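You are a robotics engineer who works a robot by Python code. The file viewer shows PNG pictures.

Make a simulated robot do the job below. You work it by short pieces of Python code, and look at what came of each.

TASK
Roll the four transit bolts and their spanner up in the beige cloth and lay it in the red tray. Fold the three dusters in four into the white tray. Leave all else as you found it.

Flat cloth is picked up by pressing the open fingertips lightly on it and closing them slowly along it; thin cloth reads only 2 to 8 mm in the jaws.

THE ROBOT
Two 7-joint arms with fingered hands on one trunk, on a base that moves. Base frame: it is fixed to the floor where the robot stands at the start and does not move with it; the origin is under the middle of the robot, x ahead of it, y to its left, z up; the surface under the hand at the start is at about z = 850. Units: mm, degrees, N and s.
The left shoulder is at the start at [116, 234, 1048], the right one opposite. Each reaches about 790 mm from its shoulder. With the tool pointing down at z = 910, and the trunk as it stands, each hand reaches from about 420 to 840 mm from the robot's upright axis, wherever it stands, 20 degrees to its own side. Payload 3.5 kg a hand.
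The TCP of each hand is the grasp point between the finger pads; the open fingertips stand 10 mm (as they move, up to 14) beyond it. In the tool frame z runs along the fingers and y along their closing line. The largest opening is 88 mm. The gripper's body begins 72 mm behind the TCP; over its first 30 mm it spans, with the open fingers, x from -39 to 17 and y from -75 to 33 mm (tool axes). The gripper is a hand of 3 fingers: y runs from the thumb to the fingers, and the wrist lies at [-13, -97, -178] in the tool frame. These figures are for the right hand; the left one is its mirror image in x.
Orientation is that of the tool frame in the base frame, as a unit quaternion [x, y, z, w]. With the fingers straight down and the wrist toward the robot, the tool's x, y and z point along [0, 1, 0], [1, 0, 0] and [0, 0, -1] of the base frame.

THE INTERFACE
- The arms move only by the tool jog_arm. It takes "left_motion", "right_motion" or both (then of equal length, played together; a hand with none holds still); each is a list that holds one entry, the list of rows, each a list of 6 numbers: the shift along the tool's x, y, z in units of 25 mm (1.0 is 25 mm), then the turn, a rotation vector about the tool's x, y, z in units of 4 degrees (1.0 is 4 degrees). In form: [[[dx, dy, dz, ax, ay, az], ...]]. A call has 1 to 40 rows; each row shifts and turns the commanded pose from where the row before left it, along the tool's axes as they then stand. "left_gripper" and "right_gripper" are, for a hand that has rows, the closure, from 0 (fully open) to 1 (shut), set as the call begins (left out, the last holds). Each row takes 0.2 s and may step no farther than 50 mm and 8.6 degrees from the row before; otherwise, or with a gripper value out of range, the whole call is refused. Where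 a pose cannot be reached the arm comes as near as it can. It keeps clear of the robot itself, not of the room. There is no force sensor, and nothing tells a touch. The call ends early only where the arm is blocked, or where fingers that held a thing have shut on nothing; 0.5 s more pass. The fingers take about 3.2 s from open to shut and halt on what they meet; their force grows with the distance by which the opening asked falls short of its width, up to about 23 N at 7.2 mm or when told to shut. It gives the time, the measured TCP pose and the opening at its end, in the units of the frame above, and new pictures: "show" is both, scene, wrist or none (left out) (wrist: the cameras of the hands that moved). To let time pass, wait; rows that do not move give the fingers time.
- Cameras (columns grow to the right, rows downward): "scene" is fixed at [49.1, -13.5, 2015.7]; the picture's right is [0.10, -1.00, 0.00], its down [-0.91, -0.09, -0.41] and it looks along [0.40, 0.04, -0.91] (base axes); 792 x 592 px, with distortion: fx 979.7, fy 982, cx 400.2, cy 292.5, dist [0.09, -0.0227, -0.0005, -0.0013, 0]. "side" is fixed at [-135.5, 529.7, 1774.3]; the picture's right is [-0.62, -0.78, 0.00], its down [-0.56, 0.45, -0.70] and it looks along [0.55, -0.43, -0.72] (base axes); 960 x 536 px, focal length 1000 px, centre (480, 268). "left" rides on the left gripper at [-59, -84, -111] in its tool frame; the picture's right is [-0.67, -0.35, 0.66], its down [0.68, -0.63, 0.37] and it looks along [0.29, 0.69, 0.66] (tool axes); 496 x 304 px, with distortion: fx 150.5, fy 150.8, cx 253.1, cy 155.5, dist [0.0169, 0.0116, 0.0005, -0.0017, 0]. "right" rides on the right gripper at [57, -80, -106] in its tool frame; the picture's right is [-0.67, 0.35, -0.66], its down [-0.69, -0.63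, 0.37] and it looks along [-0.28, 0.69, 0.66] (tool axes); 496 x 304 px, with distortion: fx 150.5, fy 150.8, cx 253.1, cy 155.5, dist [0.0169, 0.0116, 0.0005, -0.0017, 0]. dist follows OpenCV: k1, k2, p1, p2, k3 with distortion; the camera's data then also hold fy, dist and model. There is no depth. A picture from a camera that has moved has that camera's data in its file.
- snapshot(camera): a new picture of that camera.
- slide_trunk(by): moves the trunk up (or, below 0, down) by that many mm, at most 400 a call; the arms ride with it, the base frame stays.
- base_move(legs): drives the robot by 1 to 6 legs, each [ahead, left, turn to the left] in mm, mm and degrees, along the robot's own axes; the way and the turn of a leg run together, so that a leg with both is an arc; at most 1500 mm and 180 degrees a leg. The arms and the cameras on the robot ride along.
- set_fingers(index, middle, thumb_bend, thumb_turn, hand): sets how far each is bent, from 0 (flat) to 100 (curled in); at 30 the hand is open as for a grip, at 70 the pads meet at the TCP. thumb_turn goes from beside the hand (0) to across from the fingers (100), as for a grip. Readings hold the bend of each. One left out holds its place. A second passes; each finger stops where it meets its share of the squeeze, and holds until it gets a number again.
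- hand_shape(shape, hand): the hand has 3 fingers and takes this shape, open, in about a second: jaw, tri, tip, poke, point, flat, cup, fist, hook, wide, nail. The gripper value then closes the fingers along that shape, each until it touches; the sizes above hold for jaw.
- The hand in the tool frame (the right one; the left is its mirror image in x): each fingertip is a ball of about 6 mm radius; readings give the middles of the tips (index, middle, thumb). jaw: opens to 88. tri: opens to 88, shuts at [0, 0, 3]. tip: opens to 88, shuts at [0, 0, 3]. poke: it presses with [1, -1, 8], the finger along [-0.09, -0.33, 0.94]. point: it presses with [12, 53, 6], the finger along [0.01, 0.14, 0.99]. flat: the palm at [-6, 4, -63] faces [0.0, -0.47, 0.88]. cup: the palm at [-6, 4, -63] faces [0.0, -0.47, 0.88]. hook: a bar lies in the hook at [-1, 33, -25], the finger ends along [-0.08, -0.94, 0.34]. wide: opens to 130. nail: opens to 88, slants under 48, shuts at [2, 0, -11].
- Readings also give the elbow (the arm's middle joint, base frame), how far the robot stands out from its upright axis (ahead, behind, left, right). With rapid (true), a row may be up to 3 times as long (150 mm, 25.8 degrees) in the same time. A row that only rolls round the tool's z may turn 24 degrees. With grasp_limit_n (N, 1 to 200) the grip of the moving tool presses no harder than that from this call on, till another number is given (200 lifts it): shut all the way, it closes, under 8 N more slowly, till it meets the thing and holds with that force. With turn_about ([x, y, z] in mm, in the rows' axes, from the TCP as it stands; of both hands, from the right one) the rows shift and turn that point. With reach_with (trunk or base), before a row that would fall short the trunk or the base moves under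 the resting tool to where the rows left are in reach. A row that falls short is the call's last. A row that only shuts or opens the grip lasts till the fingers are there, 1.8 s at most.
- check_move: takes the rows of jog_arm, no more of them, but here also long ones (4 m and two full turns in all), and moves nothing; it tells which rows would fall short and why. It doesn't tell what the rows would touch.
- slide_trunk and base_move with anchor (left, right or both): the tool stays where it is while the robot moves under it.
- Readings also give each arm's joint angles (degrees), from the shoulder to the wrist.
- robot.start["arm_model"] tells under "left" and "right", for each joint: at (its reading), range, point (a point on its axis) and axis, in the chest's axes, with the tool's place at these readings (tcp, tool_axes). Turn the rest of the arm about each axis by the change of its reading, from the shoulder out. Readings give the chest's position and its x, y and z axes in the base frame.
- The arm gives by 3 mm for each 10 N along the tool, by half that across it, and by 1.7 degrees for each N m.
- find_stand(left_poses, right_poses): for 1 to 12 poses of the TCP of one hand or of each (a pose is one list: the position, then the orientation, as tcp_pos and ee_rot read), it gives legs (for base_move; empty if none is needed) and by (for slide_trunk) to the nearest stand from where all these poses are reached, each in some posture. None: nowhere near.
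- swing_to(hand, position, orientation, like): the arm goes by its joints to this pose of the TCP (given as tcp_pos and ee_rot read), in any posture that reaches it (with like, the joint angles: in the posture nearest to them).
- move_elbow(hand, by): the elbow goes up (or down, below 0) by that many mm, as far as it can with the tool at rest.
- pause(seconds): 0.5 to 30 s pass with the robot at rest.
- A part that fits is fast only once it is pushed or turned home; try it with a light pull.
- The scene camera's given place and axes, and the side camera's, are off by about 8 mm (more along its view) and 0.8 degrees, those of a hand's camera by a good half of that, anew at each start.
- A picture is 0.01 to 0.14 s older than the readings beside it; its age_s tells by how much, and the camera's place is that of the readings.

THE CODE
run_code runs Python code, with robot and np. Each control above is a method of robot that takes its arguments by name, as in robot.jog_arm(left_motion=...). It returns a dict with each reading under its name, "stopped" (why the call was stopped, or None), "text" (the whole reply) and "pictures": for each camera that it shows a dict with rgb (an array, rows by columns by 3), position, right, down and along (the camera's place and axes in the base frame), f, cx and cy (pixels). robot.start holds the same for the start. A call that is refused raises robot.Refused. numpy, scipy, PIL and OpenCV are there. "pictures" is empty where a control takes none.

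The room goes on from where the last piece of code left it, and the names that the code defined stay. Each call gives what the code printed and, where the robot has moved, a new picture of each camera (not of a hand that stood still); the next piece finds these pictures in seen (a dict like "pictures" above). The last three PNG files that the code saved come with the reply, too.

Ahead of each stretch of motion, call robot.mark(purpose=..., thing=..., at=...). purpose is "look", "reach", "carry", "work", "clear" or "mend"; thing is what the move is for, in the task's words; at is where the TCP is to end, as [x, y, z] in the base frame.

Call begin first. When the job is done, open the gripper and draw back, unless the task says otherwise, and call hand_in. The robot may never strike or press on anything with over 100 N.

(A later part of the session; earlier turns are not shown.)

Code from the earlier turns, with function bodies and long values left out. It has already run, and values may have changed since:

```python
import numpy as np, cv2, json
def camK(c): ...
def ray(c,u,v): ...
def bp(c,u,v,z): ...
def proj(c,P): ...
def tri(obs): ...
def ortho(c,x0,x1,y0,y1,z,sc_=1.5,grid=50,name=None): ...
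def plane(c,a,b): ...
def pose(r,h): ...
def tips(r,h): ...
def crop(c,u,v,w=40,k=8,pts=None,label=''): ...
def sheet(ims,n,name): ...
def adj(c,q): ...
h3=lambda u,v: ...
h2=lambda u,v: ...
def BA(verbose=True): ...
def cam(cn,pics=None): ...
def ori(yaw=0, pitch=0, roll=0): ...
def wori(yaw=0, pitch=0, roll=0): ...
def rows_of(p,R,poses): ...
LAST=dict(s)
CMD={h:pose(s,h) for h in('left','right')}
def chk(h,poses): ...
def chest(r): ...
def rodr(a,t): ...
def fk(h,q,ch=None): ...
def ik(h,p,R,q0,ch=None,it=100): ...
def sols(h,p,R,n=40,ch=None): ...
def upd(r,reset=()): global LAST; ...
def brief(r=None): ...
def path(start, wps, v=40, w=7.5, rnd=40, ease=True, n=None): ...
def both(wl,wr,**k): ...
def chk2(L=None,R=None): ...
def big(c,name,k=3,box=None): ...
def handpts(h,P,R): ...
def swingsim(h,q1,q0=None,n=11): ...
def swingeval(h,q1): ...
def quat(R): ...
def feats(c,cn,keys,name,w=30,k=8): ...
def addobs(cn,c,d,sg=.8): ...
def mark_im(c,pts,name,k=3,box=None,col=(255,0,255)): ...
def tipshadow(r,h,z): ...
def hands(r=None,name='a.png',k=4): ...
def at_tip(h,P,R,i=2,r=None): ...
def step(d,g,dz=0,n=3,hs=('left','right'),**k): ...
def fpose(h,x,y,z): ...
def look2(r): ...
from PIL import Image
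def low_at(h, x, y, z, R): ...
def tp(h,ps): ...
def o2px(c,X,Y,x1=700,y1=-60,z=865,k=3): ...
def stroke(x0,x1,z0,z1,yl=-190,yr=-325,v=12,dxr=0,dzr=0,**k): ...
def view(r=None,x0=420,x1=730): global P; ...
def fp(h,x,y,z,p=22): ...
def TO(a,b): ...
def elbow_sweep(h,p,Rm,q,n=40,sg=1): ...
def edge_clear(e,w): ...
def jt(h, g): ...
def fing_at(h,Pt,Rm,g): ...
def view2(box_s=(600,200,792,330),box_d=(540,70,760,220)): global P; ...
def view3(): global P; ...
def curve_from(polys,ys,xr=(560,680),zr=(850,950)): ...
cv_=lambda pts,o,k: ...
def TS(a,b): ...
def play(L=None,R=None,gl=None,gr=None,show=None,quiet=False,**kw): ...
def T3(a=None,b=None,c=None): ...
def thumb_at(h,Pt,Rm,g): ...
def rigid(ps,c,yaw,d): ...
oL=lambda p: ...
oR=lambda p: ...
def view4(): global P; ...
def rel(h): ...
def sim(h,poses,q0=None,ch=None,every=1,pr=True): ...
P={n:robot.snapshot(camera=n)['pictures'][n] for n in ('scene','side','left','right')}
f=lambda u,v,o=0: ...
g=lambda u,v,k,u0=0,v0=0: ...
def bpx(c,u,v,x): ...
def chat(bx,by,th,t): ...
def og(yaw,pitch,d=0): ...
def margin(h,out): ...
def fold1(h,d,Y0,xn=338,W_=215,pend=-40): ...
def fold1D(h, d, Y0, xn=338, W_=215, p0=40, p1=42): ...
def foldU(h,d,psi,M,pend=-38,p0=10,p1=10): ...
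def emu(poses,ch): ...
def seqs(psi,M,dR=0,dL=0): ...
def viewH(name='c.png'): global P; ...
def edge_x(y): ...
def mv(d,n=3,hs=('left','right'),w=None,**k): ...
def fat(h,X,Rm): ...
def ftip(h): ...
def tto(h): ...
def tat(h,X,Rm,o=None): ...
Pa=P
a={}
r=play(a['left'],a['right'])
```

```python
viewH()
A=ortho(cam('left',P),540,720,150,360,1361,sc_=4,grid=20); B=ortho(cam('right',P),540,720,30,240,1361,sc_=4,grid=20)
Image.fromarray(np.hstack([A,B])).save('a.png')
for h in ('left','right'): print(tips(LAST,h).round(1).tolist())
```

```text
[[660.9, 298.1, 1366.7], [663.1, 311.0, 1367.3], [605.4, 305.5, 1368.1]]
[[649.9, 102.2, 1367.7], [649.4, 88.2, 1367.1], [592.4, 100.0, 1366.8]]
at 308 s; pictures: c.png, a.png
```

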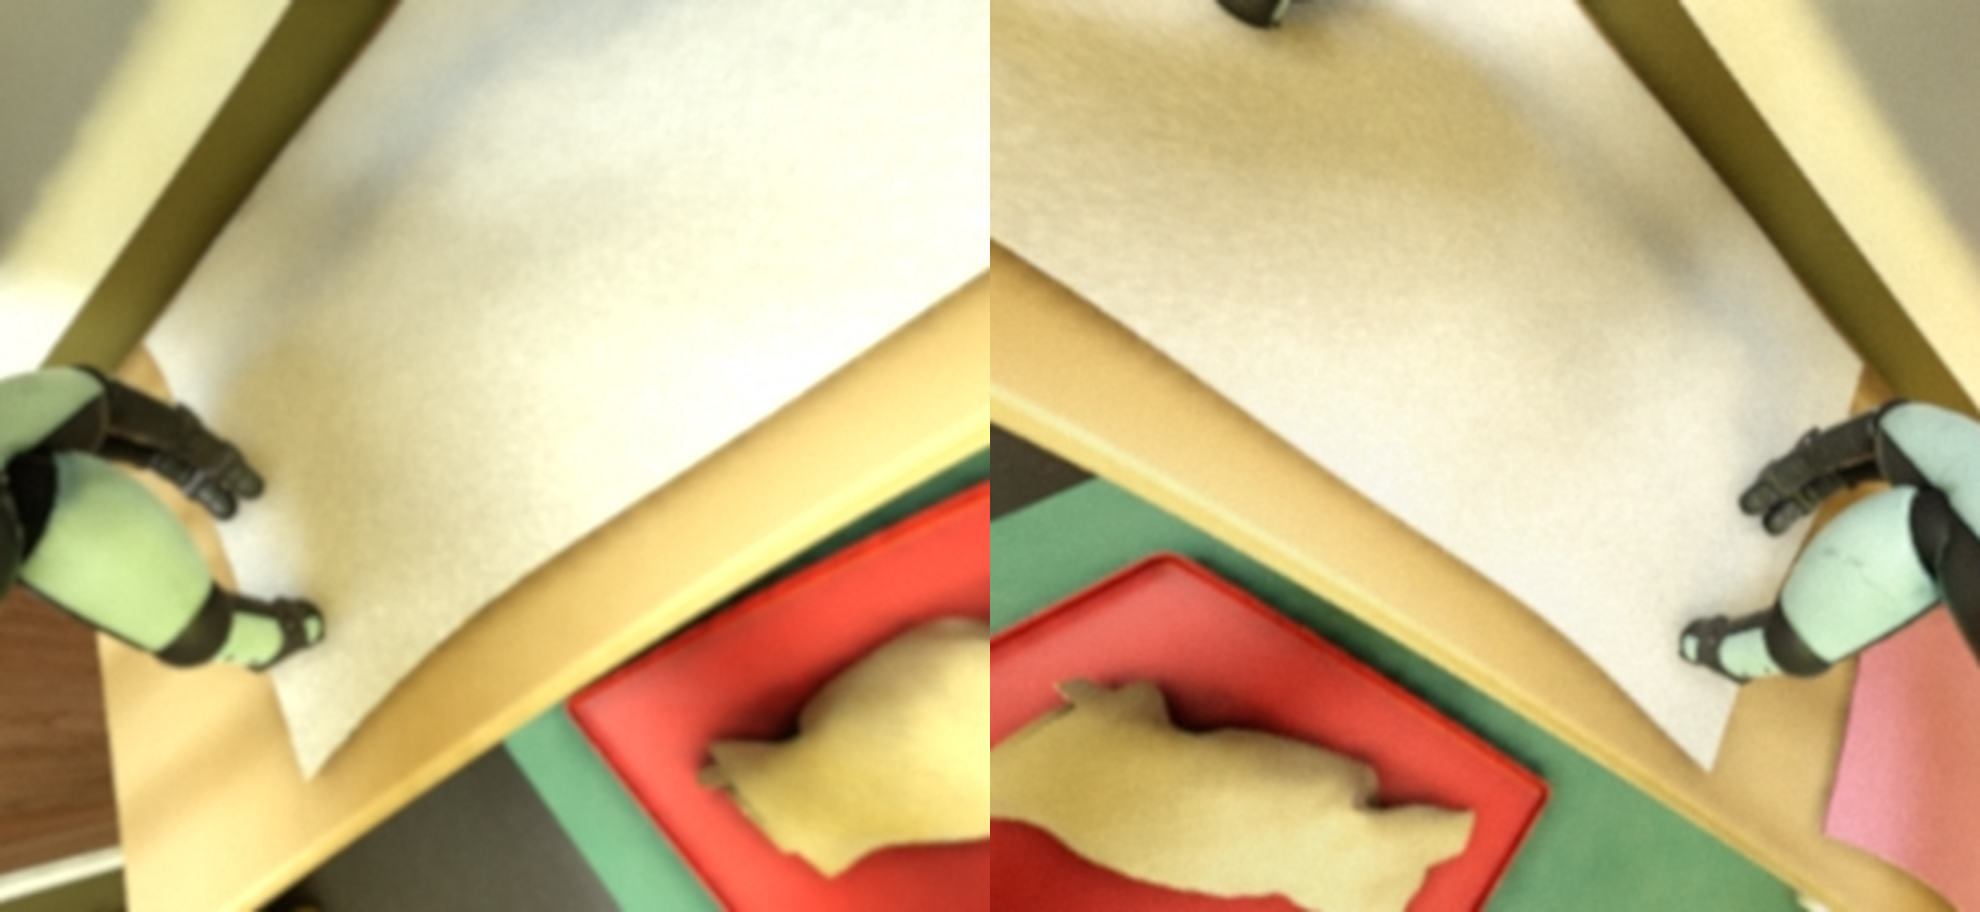

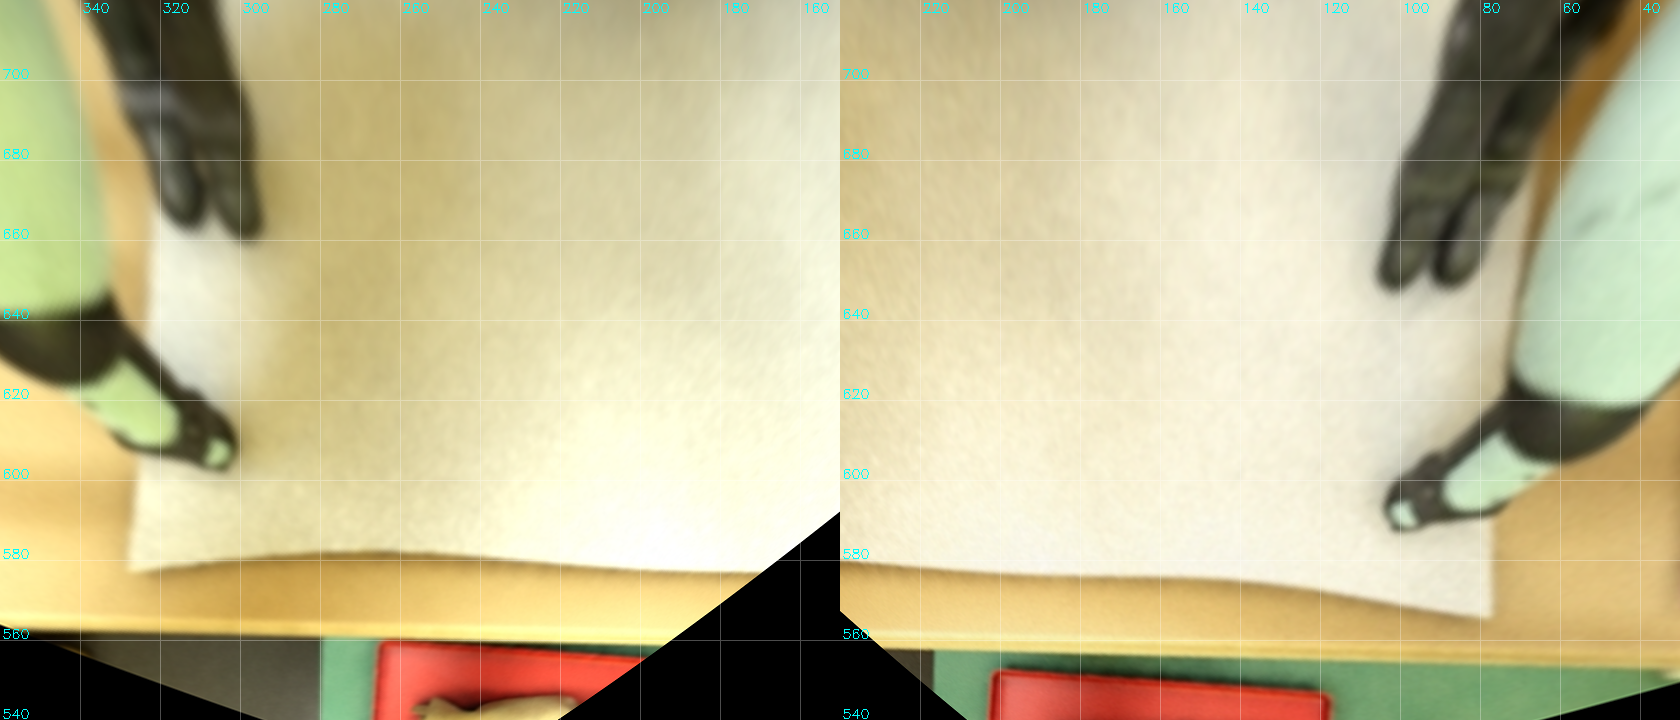

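```python
robot.mark(purpose="mend",thing="lay the finger pads on the white duster",at=[535,202,1350])
a={}
for h,x,y in(('left',540,300),('right',532,104)):
    p=CMD[h][0]
    a[h]=path(CMD[h],[(p+[-12,0,16],ori(-2.5,4,0)),(np.array([x+20,y,1386]),ori(-2.5,12,0)),(np.array([x,y,1360]),ori(-2.5,18,0))],v=20,rnd=12,n=9)
print(chk2(a['left'],a['right'])); r=play(a['left'],a['right'],gl=0,gr=0)
for h in ('left','right'):
    r=upd(robot.set_fingers(index=6,middle=6,hand=h))
for h in ('left','right'): print(tips(r,h).round(1).tolist(), r[h+'_bend'],r[h+'_fingertips'])
viewH()
```

```text
every row is in reach
t 310.6 stopped None base [-12.8, 153.2, 0.0] chest [-25.3, 155.1, 1243.9]
  left [ 539.   299.4 1358.7] err [-1.  -0.6 -1.3] 0.3 w 80.1 q [107, 62, -62, 97, 98, -97, 88] el [255.0, 548.0, 1391.0]
  right [ 530.6  103.3 1358.6] err [-1.4 -0.7 -1.4] 0.3 w 80.1 q [125, 49, -83, 91, 102, -95, 103] el [258.0, -159.0, 1452.0]
[[606.7, 287.8, 1395.9], [615.0, 306.4, 1393.5], [491.5, 302.3, 1342.9]] [5.0, 6.0, 32.0, 100.0] [[-8.7, 76.3, -14.6], [10.2, 82.7, -10.1], [0.7, -50.0, 0.6]]
[[594.4, 108.3, 1389.3], [605.3, 90.2, 1393.8], [483.1, 106.0, 1341.3]] [10.0, 6.0, 33.0, 100.0] [[7.8, 69.9, -9.8], [-9.7, 82.5, -10.5], [0.2, -50.5, 2.1]]
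at 313 s; pictures: scene, right, left, side, c.png
```

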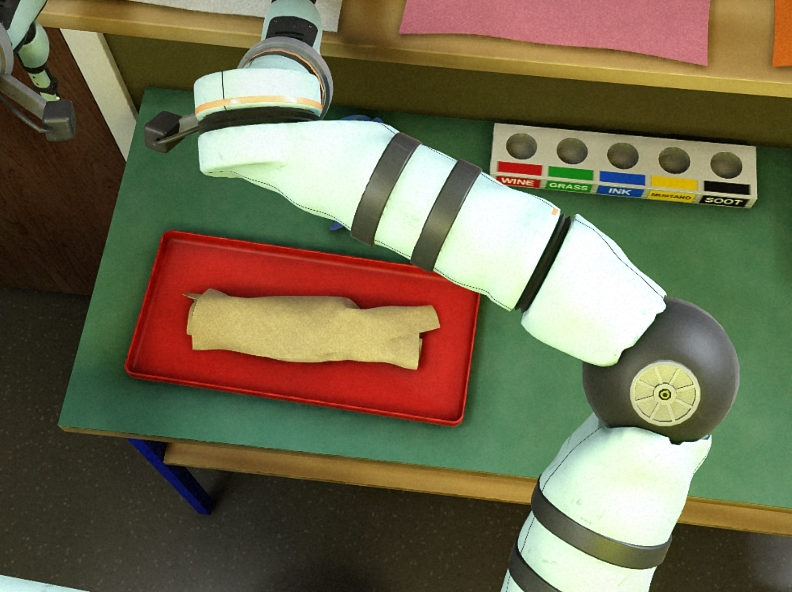

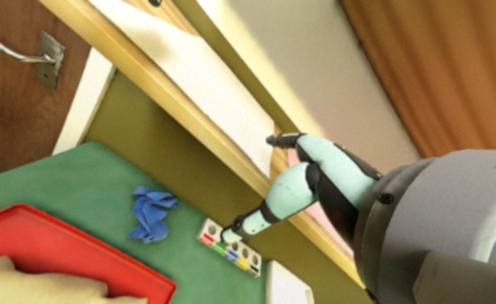

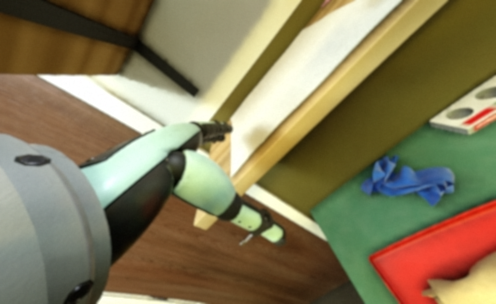

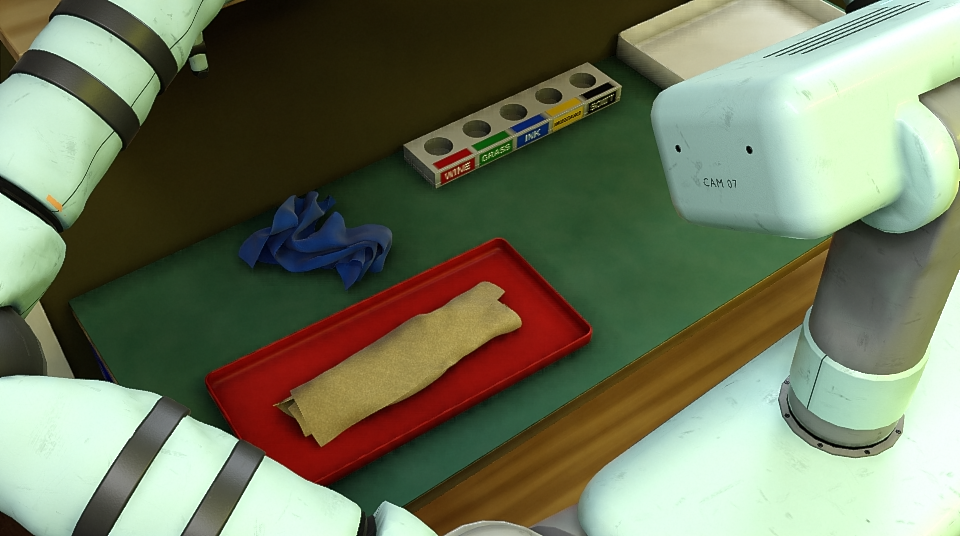

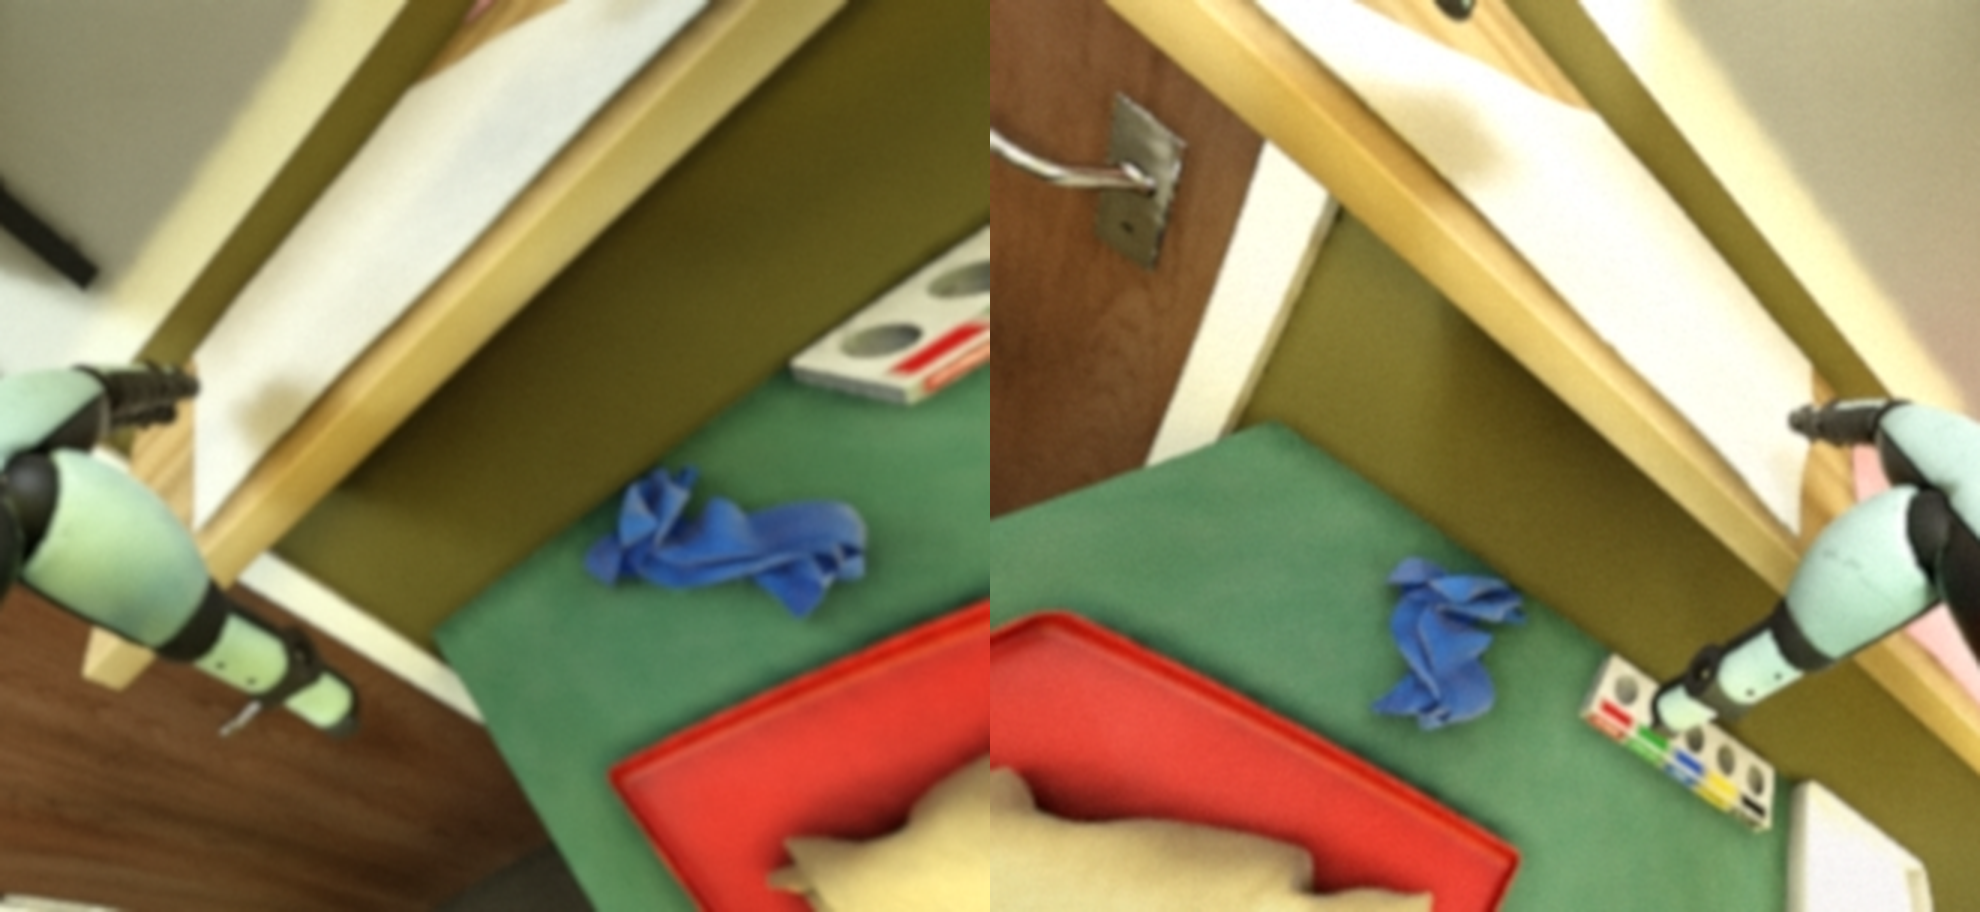

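```python
for h in('left','right'): CMD[h]=(CMD[h][0]+[-1.2,-.6,-1.3],CMD[h][1])
a={}
for h,x,y in(('left',634,304),('right',627,95)):
    o=np.array(LAST[h+'_fingertips'][1]); Rm=ori(-2.5,20,0)
    a[h]=path(CMD[h],[tat(h,[x,y,1382],Rm,o),tat(h,[x,y,1361.5],Rm,o)],v=10,rnd=8,n=6)
print(chk2(a['left'],a['right'])); r=play(a['left'],a['right'])
for h in ('left','right'): print(tips(r,h).round(1).tolist(), r[h+'_bend'])
viewH('b.png'); Pa=P
r=mv([-20,0,0],n=7)
viewH(); Image.fromarray(np.vstack([mark_im(Pa['scene'],None,None,4,(0,0,420,100)),mark_im(P['scene'],None,None,4,(0,0,420,100))])).save('a.png')
```

```text
every row is in reach
t 315.1 stopped None base [-12.8, 153.2, 0.0] chest [-26.1, 155.2, 1244.0]
  left [ 558.7  296.9 1324.9] err [-0.7 -0.1  1.2] 0.2 w 112.6 q [102, 61, -63, 99, 90, -92, 88] el [265.0, 550.0, 1370.0]
  right [ 553.1  107.5 1324.6] err [-0.5 -0.4  1.2] 0.4 w 114.1 q [121, 48, -84, 92, 94, -90, 105] el [272.0, -156.0, 1433.0]
[[624.9, 285.2, 1364.8], [633.6, 302.8, 1364.6], [512.0, 299.6, 1307.1]] [5.0, 5.0, 32.0, 100.0]
[[620.4, 113.3, 1366.0], [627.4, 94.7, 1364.4], [506.7, 109.6, 1306.6]] [3.0, 5.0, 32.0, 100.0]
t 317.0 stopped None base [-12.8, 153.2, 0.0] chest [-26.4, 155.3, 1244.5]
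  left [ 539.1  297.  1325.7] err [-0.3 -0.   2. ] 0.4 w 111.8 q [103, 63, -63, 103, 91, -94, 92] el [257.0, 558.0, 1375.0]
  right [ 533.1  107.2 1326.2] err [-0.5 -0.7  2.8] 0.4 w 110.0 q [123, 49, -86, 97, 95, -92, 108] el [263.0, -162.9, 1443.0]
left [[603.8, 284.9, 1366.2], [613.8, 302.5, 1364.8], [492.5, 299.6, 1307.7]] [7.0, 6.0, 32.0, 100.0]
right [[598.4, 112.2, 1364.1], [606.0, 94.9, 1363.9], [486.8, 109.3, 1307.9]] [8.0, 6.0, 32.0, 100.0]
at 317 s; pictures: scene, right, left, side, b.png, c.png, a.png
```

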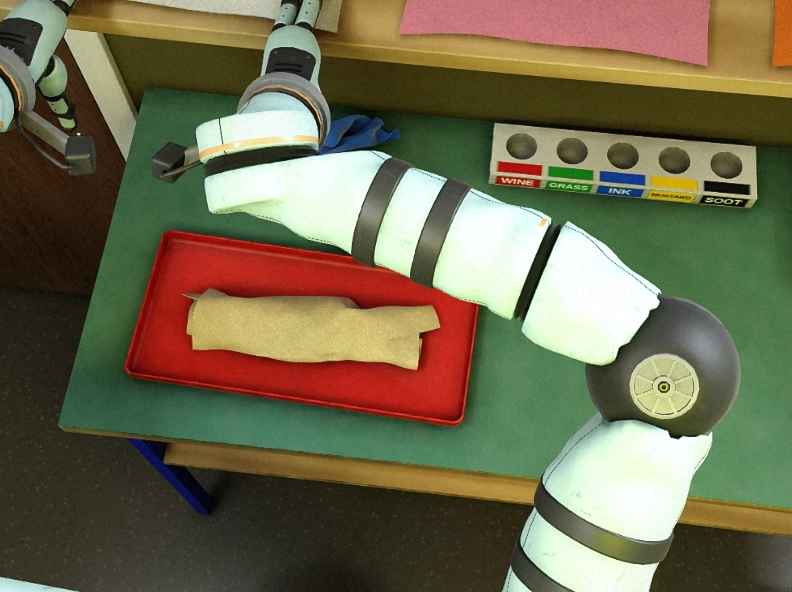

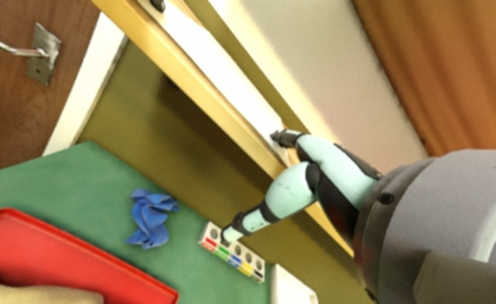

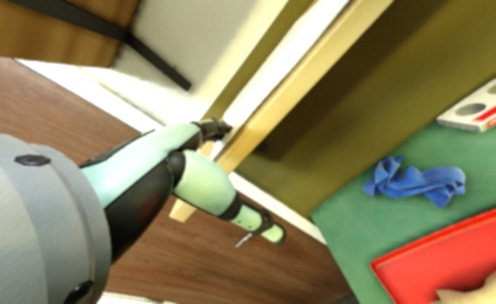

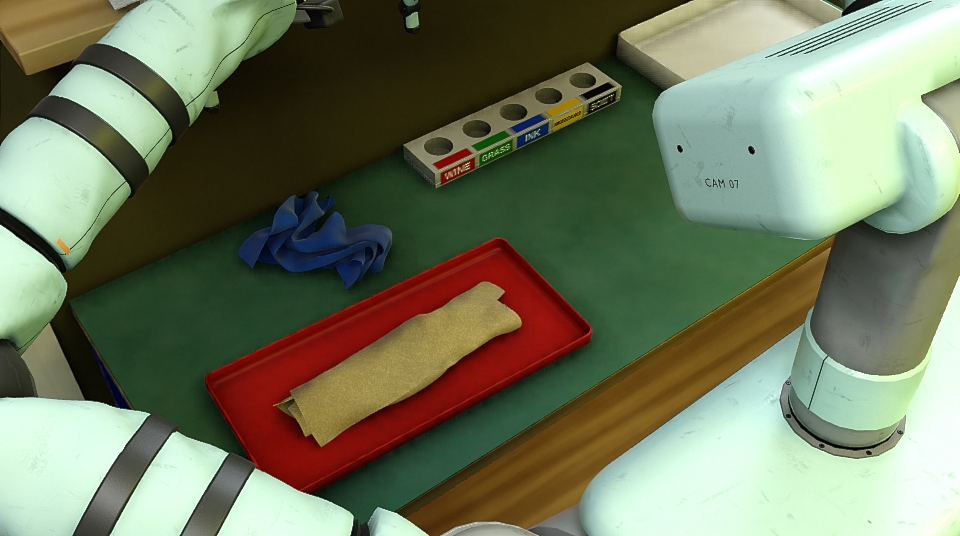

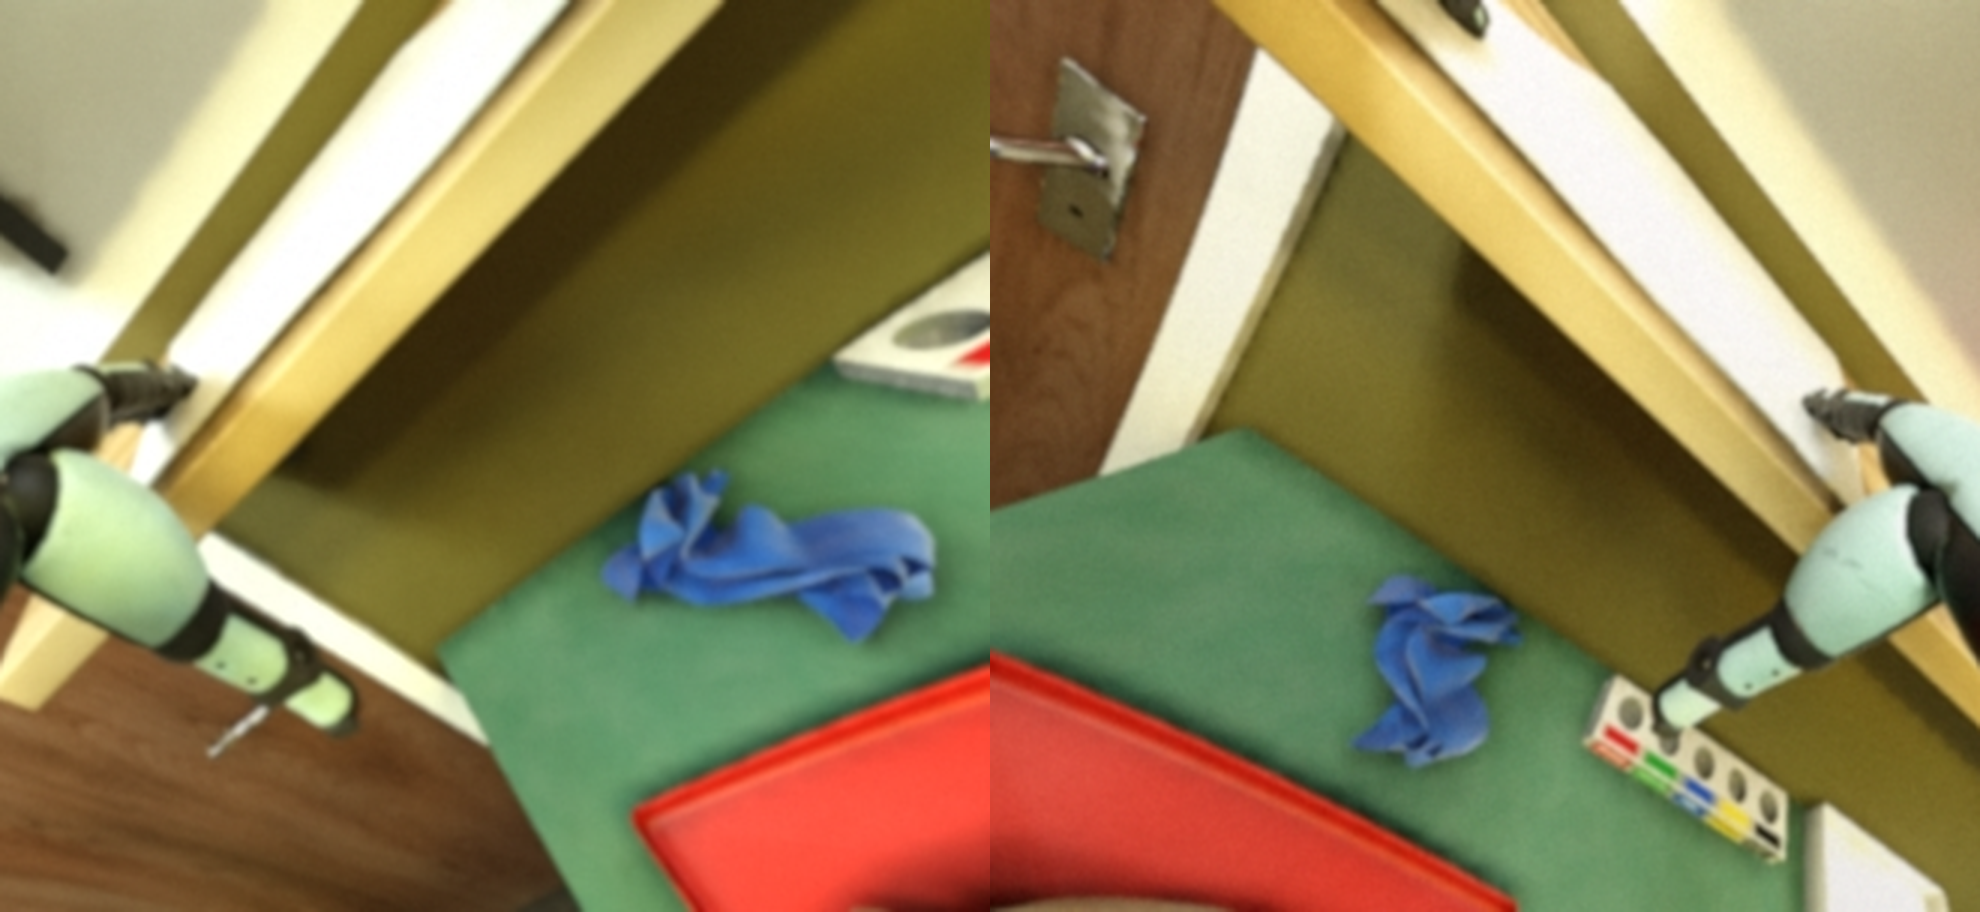

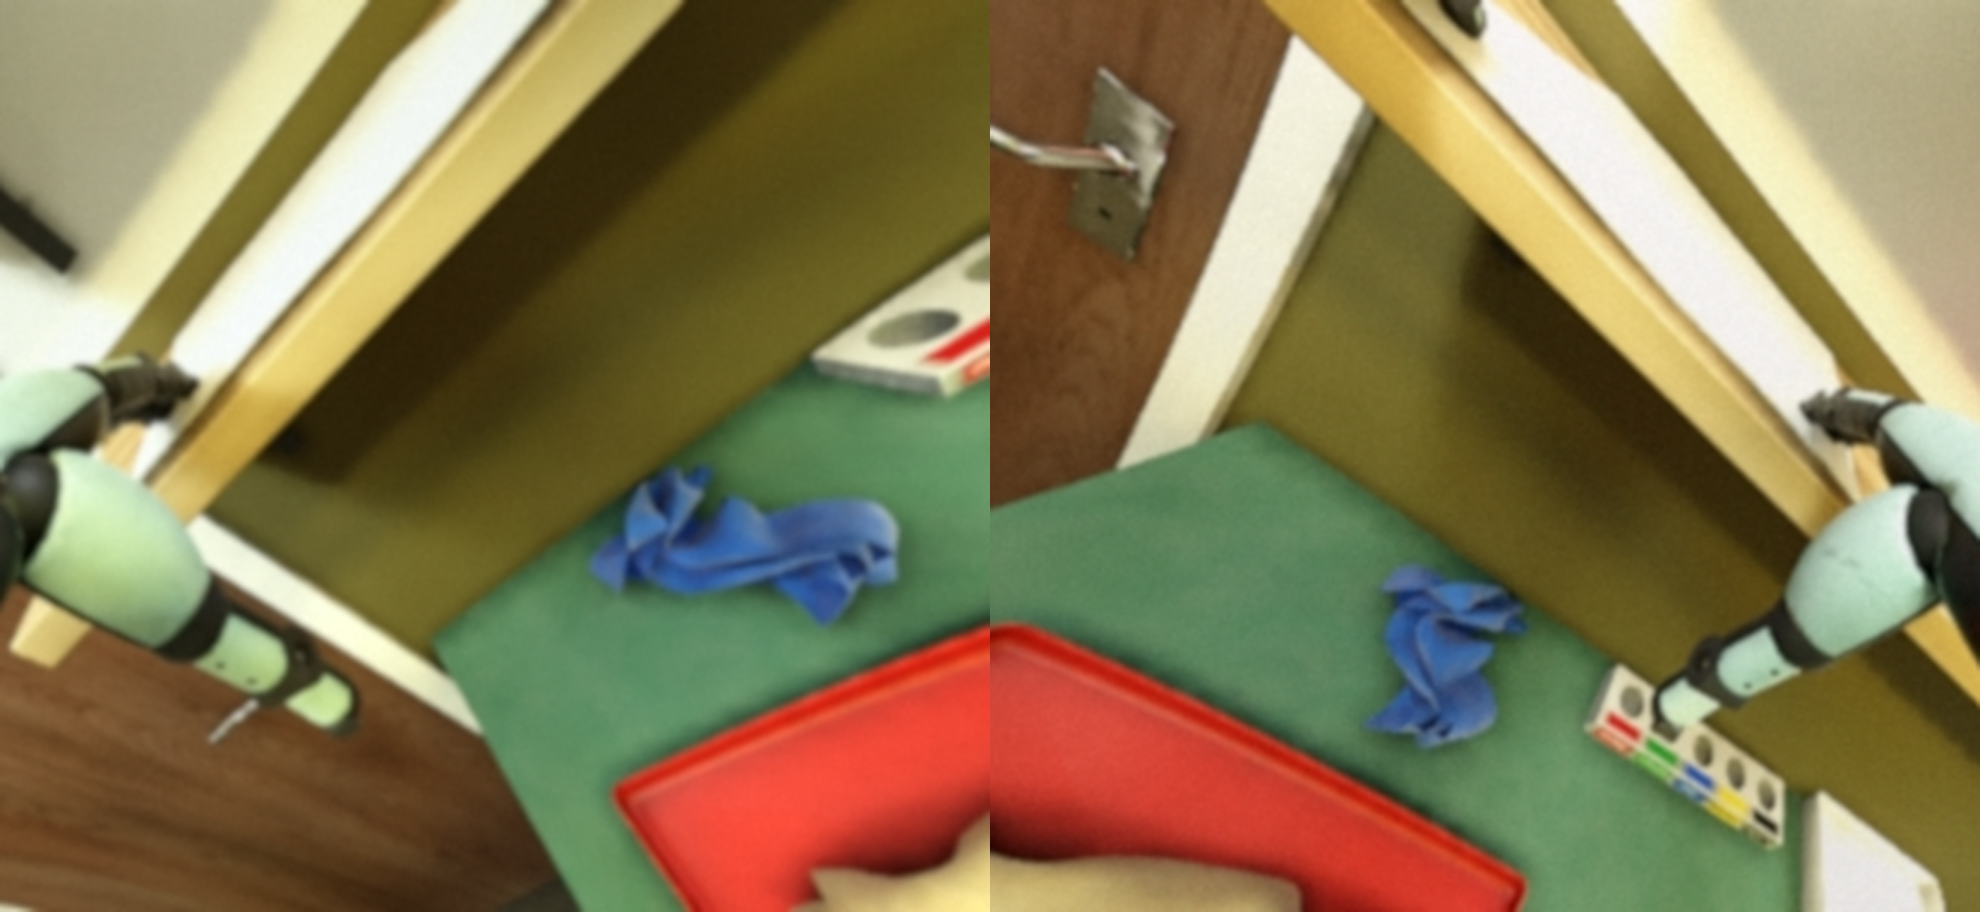

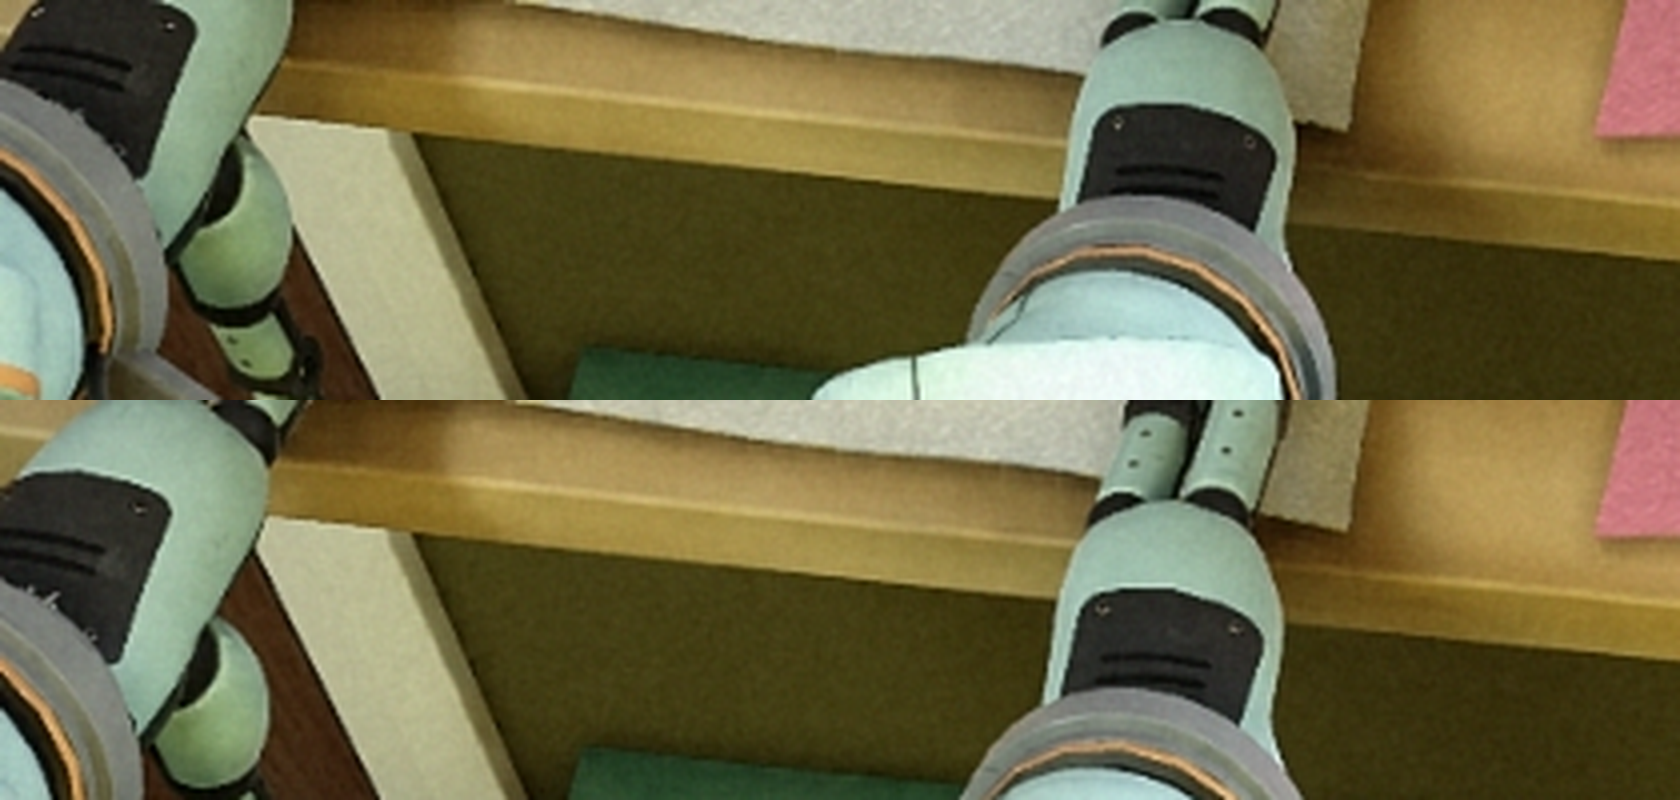

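```python
robot.mark(purpose="mend",thing="pinch the white duster's near edge from above",at=[600,203,1366])
a={}; Ry=ori(-2.5,0,0)
for h,x,y in(('left',602,300),('right',594.5,106)):
    p=CMD[h][0]
    a[h]=path(CMD[h],[(p+[-4,0,48],ori(-2.5,16,0)),(np.array([x-25,y,1392]),ori(-2.5,6,0)),(np.array([x,y,1386]),Ry),(np.array([x,y,1376]),Ry)],v=20,rnd=12,n=11)
print(chk2(a['left'],a['right']))
play(a['left'][:3],a['right'][:3],quiet=True)
r=play(a['left'][3:],a['right'][3:],gl=0.40,gr=0.40)
r=mv([0,0,-10.5],n=4)
viewH()
A=ortho(cam('left',P),540,720,150,360,1361,sc_=4,grid=20); B=ortho(cam('right',P),540,720,30,240,1361,sc_=4,grid=20)
Image.fromarray(np.hstack([A,B])).save('a.png')
```

```text
every row is in reach
t 320.3 stopped None base [-12.8, 153.2, 0.0] chest [-25.2, 155.4, 1244.4]
  left [ 601.6  299.8 1377.1] err [-0.4 -0.2  1.1] 0.1 w 52.0 q [114, 42, -63, 50, 113, -108, 65] el [292.0, 446.0, 1409.0]
  right [ 594.6  105.7 1376.8] err [ 0.1 -0.3  0.8] 0.4 w 54.9 q [124, 29, -78, 40, 121, -104, 73] el [284.0, -56.0, 1433.0]
t 321.6 stopped None base [-12.8, 153.2, 0.0] chest [-27.0, 155.5, 1244.6]
  left [ 600.6  299.8 1369.4] err [-1.4 -0.2  3.9] 0.3 w 53.3 q [113, 43, -63, 53, 113, -107, 66] el [293.0, 453.0, 1404.0]
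  right [ 593.1  106.1 1369.6] err [-1.4  0.1  4.1] 0.3 w 55.9 q [123, 30, -79, 43, 120, -102, 74] el [286.0, -65.0, 1431.0]
left [[632.4, 293.2, 1365.9], [634.0, 307.6, 1366.8], [567.6, 300.7, 1366.8]] [46.0, 45.0, 47.0, 100.0]
right [[626.1, 110.1, 1367.0], [625.4, 95.5, 1367.0], [559.2, 107.8, 1366.6]] [45.0, 45.0, 44.0, 100.0]
at 322 s; pictures: scene, right, left, side, c.png, a.png
```

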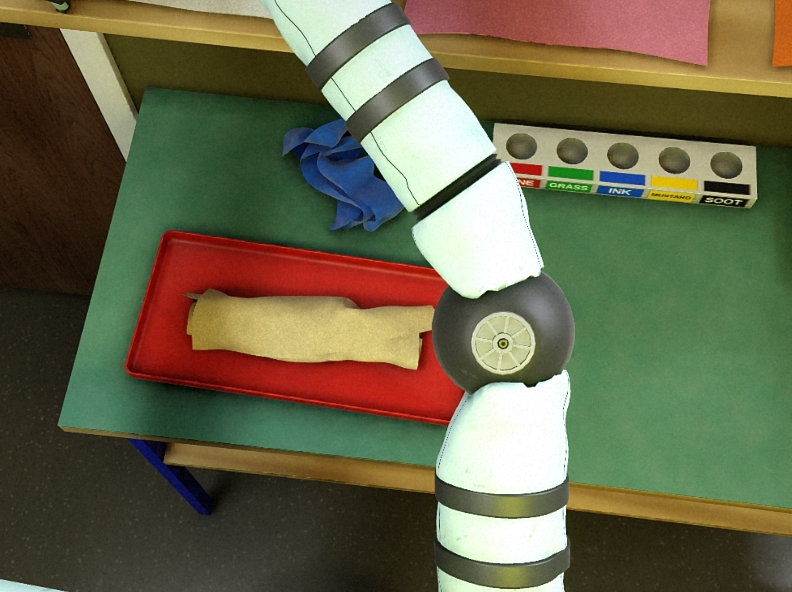

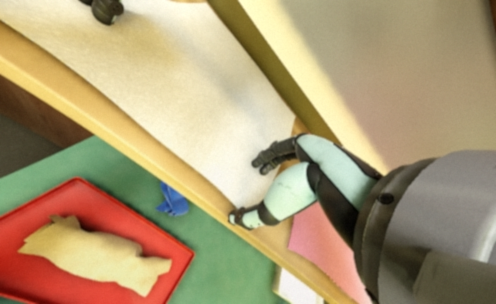

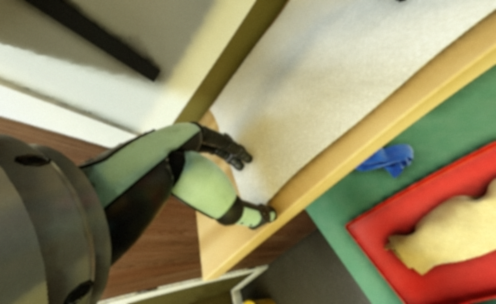

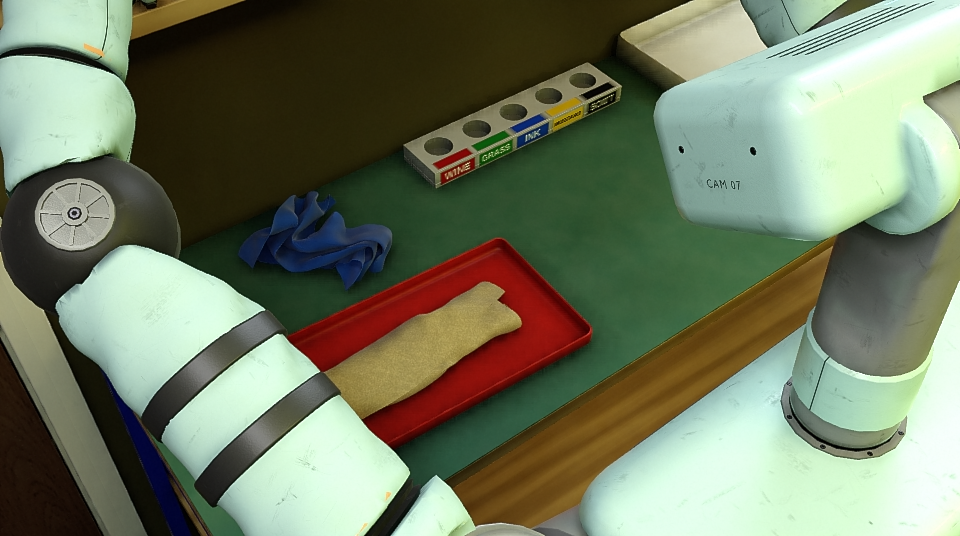

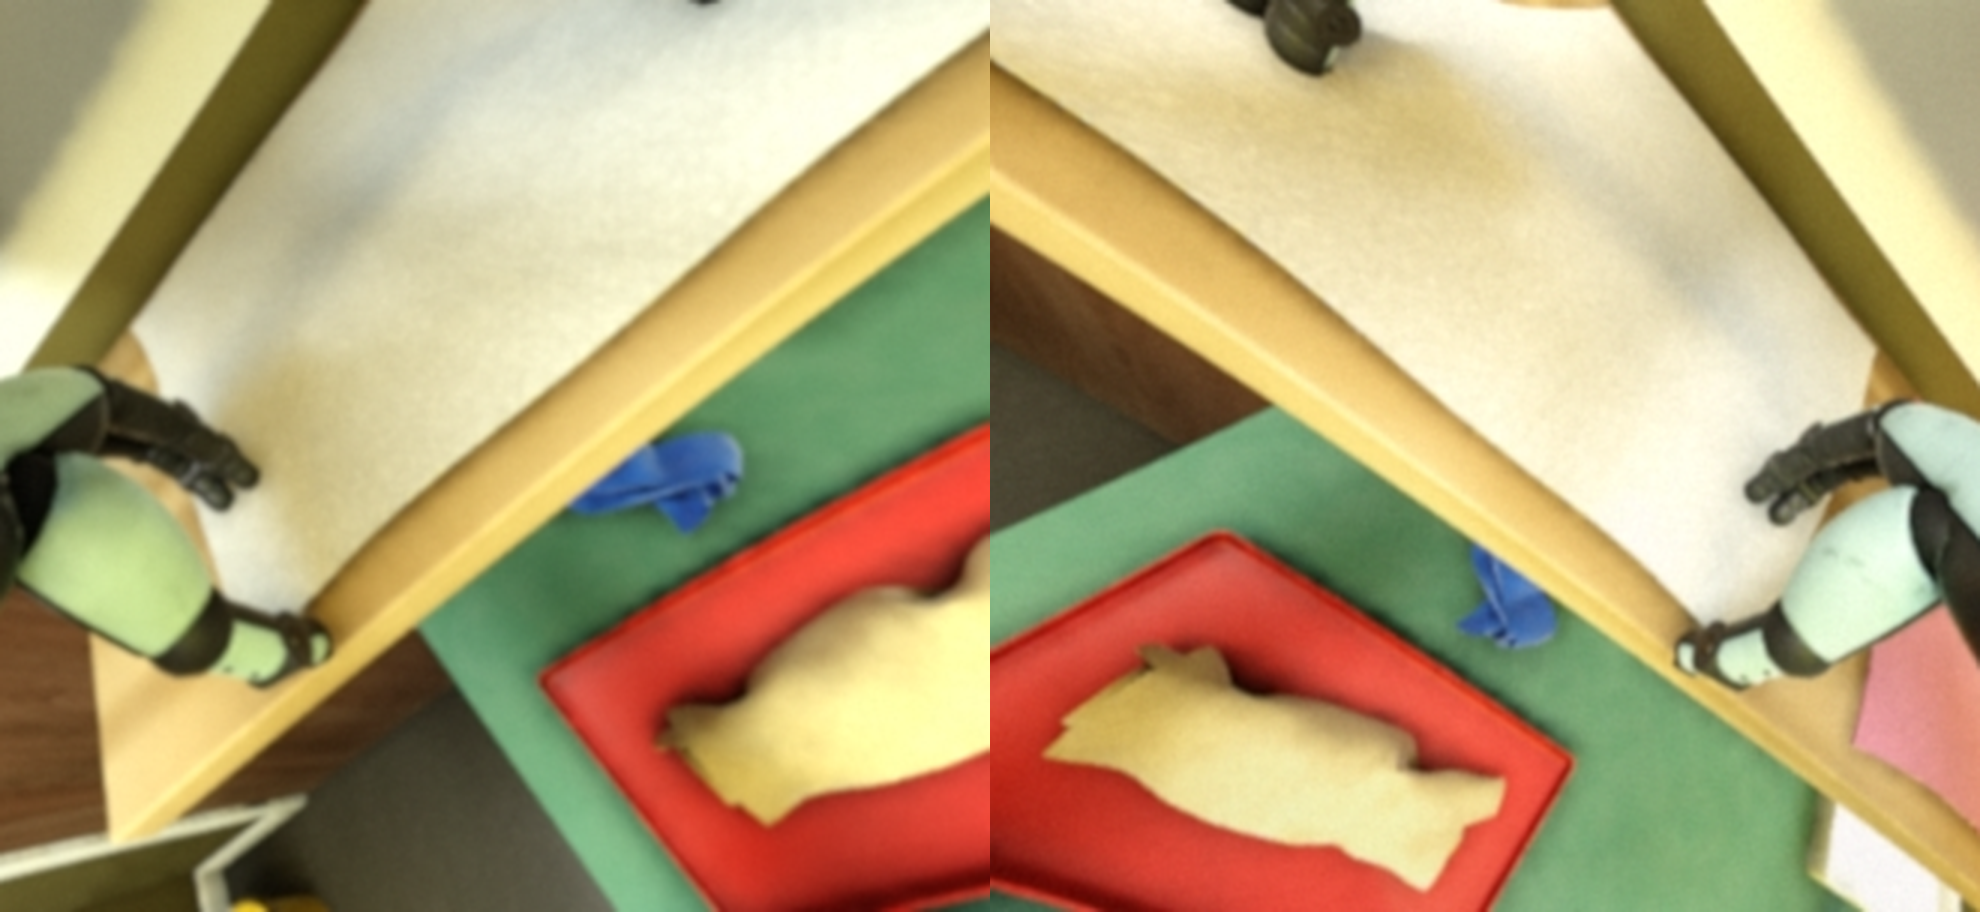

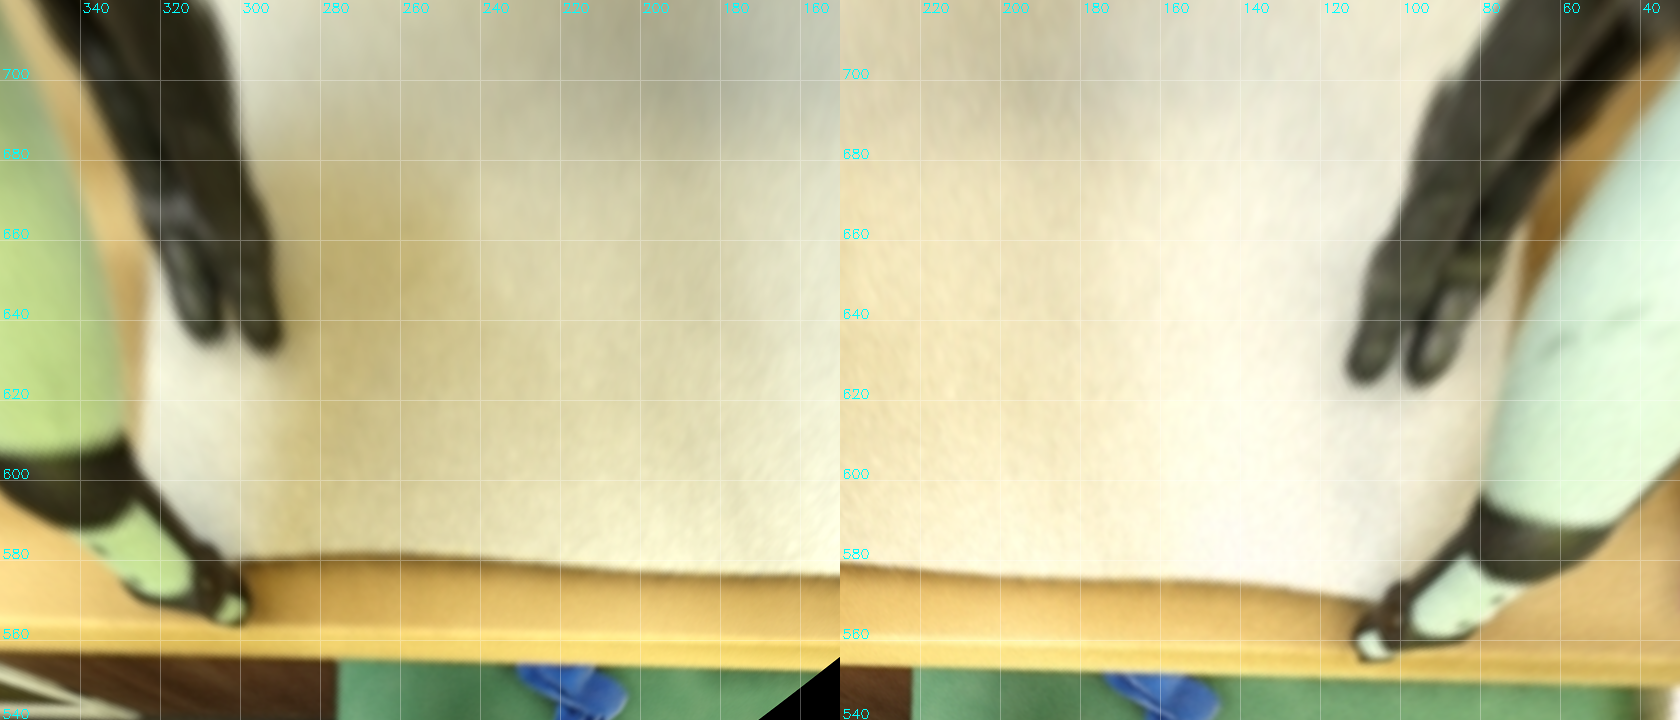

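```python
robot.mark(purpose="work",thing="pinch the white duster's near edge",at=[610,203,1366])
try: r=step(10.5,0.64,n=4)
except RuntimeError as e: print(e)
viewH()
A=ortho(cam('left',P),540,720,150,360,1361,sc_=4,grid=20); B=ortho(cam('right',P),540,720,30,240,1361,sc_=4,grid=20)
Image.fromarray(np.hstack([A,B])).save('a.png')
```

```text
STOPPED stopped in row 4 (right hand): the held thing left the tool; the commanded pose is now the measured one time_s: 322.9
left_tcp_pos: [608.5, 299.6, 1370.0]
left_ee_rot: [0.723, 0.691, 0.001, 0.001]
left_gripper_width: 31.7
left_shape: jaw
left_bend: [57.0, 57.0, 55.0, 100.0]
left_fingertips: [[-4.9, 21.2, 2.8], [8.5, 21.1, 3.0], [-0.1, -22.8, 2.3]]
left_joint angles: [113.4, 40.7, -62.8, 48.4, 112.0, -106.4, 63.3]
left_elbow: [295.0, 442.0, 1405.0]
right_tcp_pos: [600.4, 106.4, 1370.3]
right_ee_rot: [0.724, 0.69, 0.0, -0.001]
right_gripper_width: 32.0
right_shape: jaw
right_bend: [54.0, 56.0, 55.0, 100.0]
right_fingertips: [[5.2, 22.9, 3.5], [-9.7, 21.0, 2.8], [1.0, -23.2, 3.1]]
right_joint angle
t 322.9 stopped stopped in row 4 (right hand): the held thing left the tool; the commanded pose is now the measured one base [-12.9, 153.2, 0.0] chest [-26.5, 155.2, 1244.4]
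  left [ 608.5  299.6 1370. ] err [-4.   0.1  4.5] 0.2 w 31.7 q [113, 41, -63, 48, 112, -106, 63] el [295.0, 442.0, 1405.0]
  right [ 600.4  106.4 1370.3] err [-4.6  0.9  4.8] 0.3 w 32.0 q [123, 28, -78, 38, 119, -102, 72] el [287.0, -52.0, 1428.0]
stopped
at 323 s; pictures: scene, right, left, side, c.png, a.png
```

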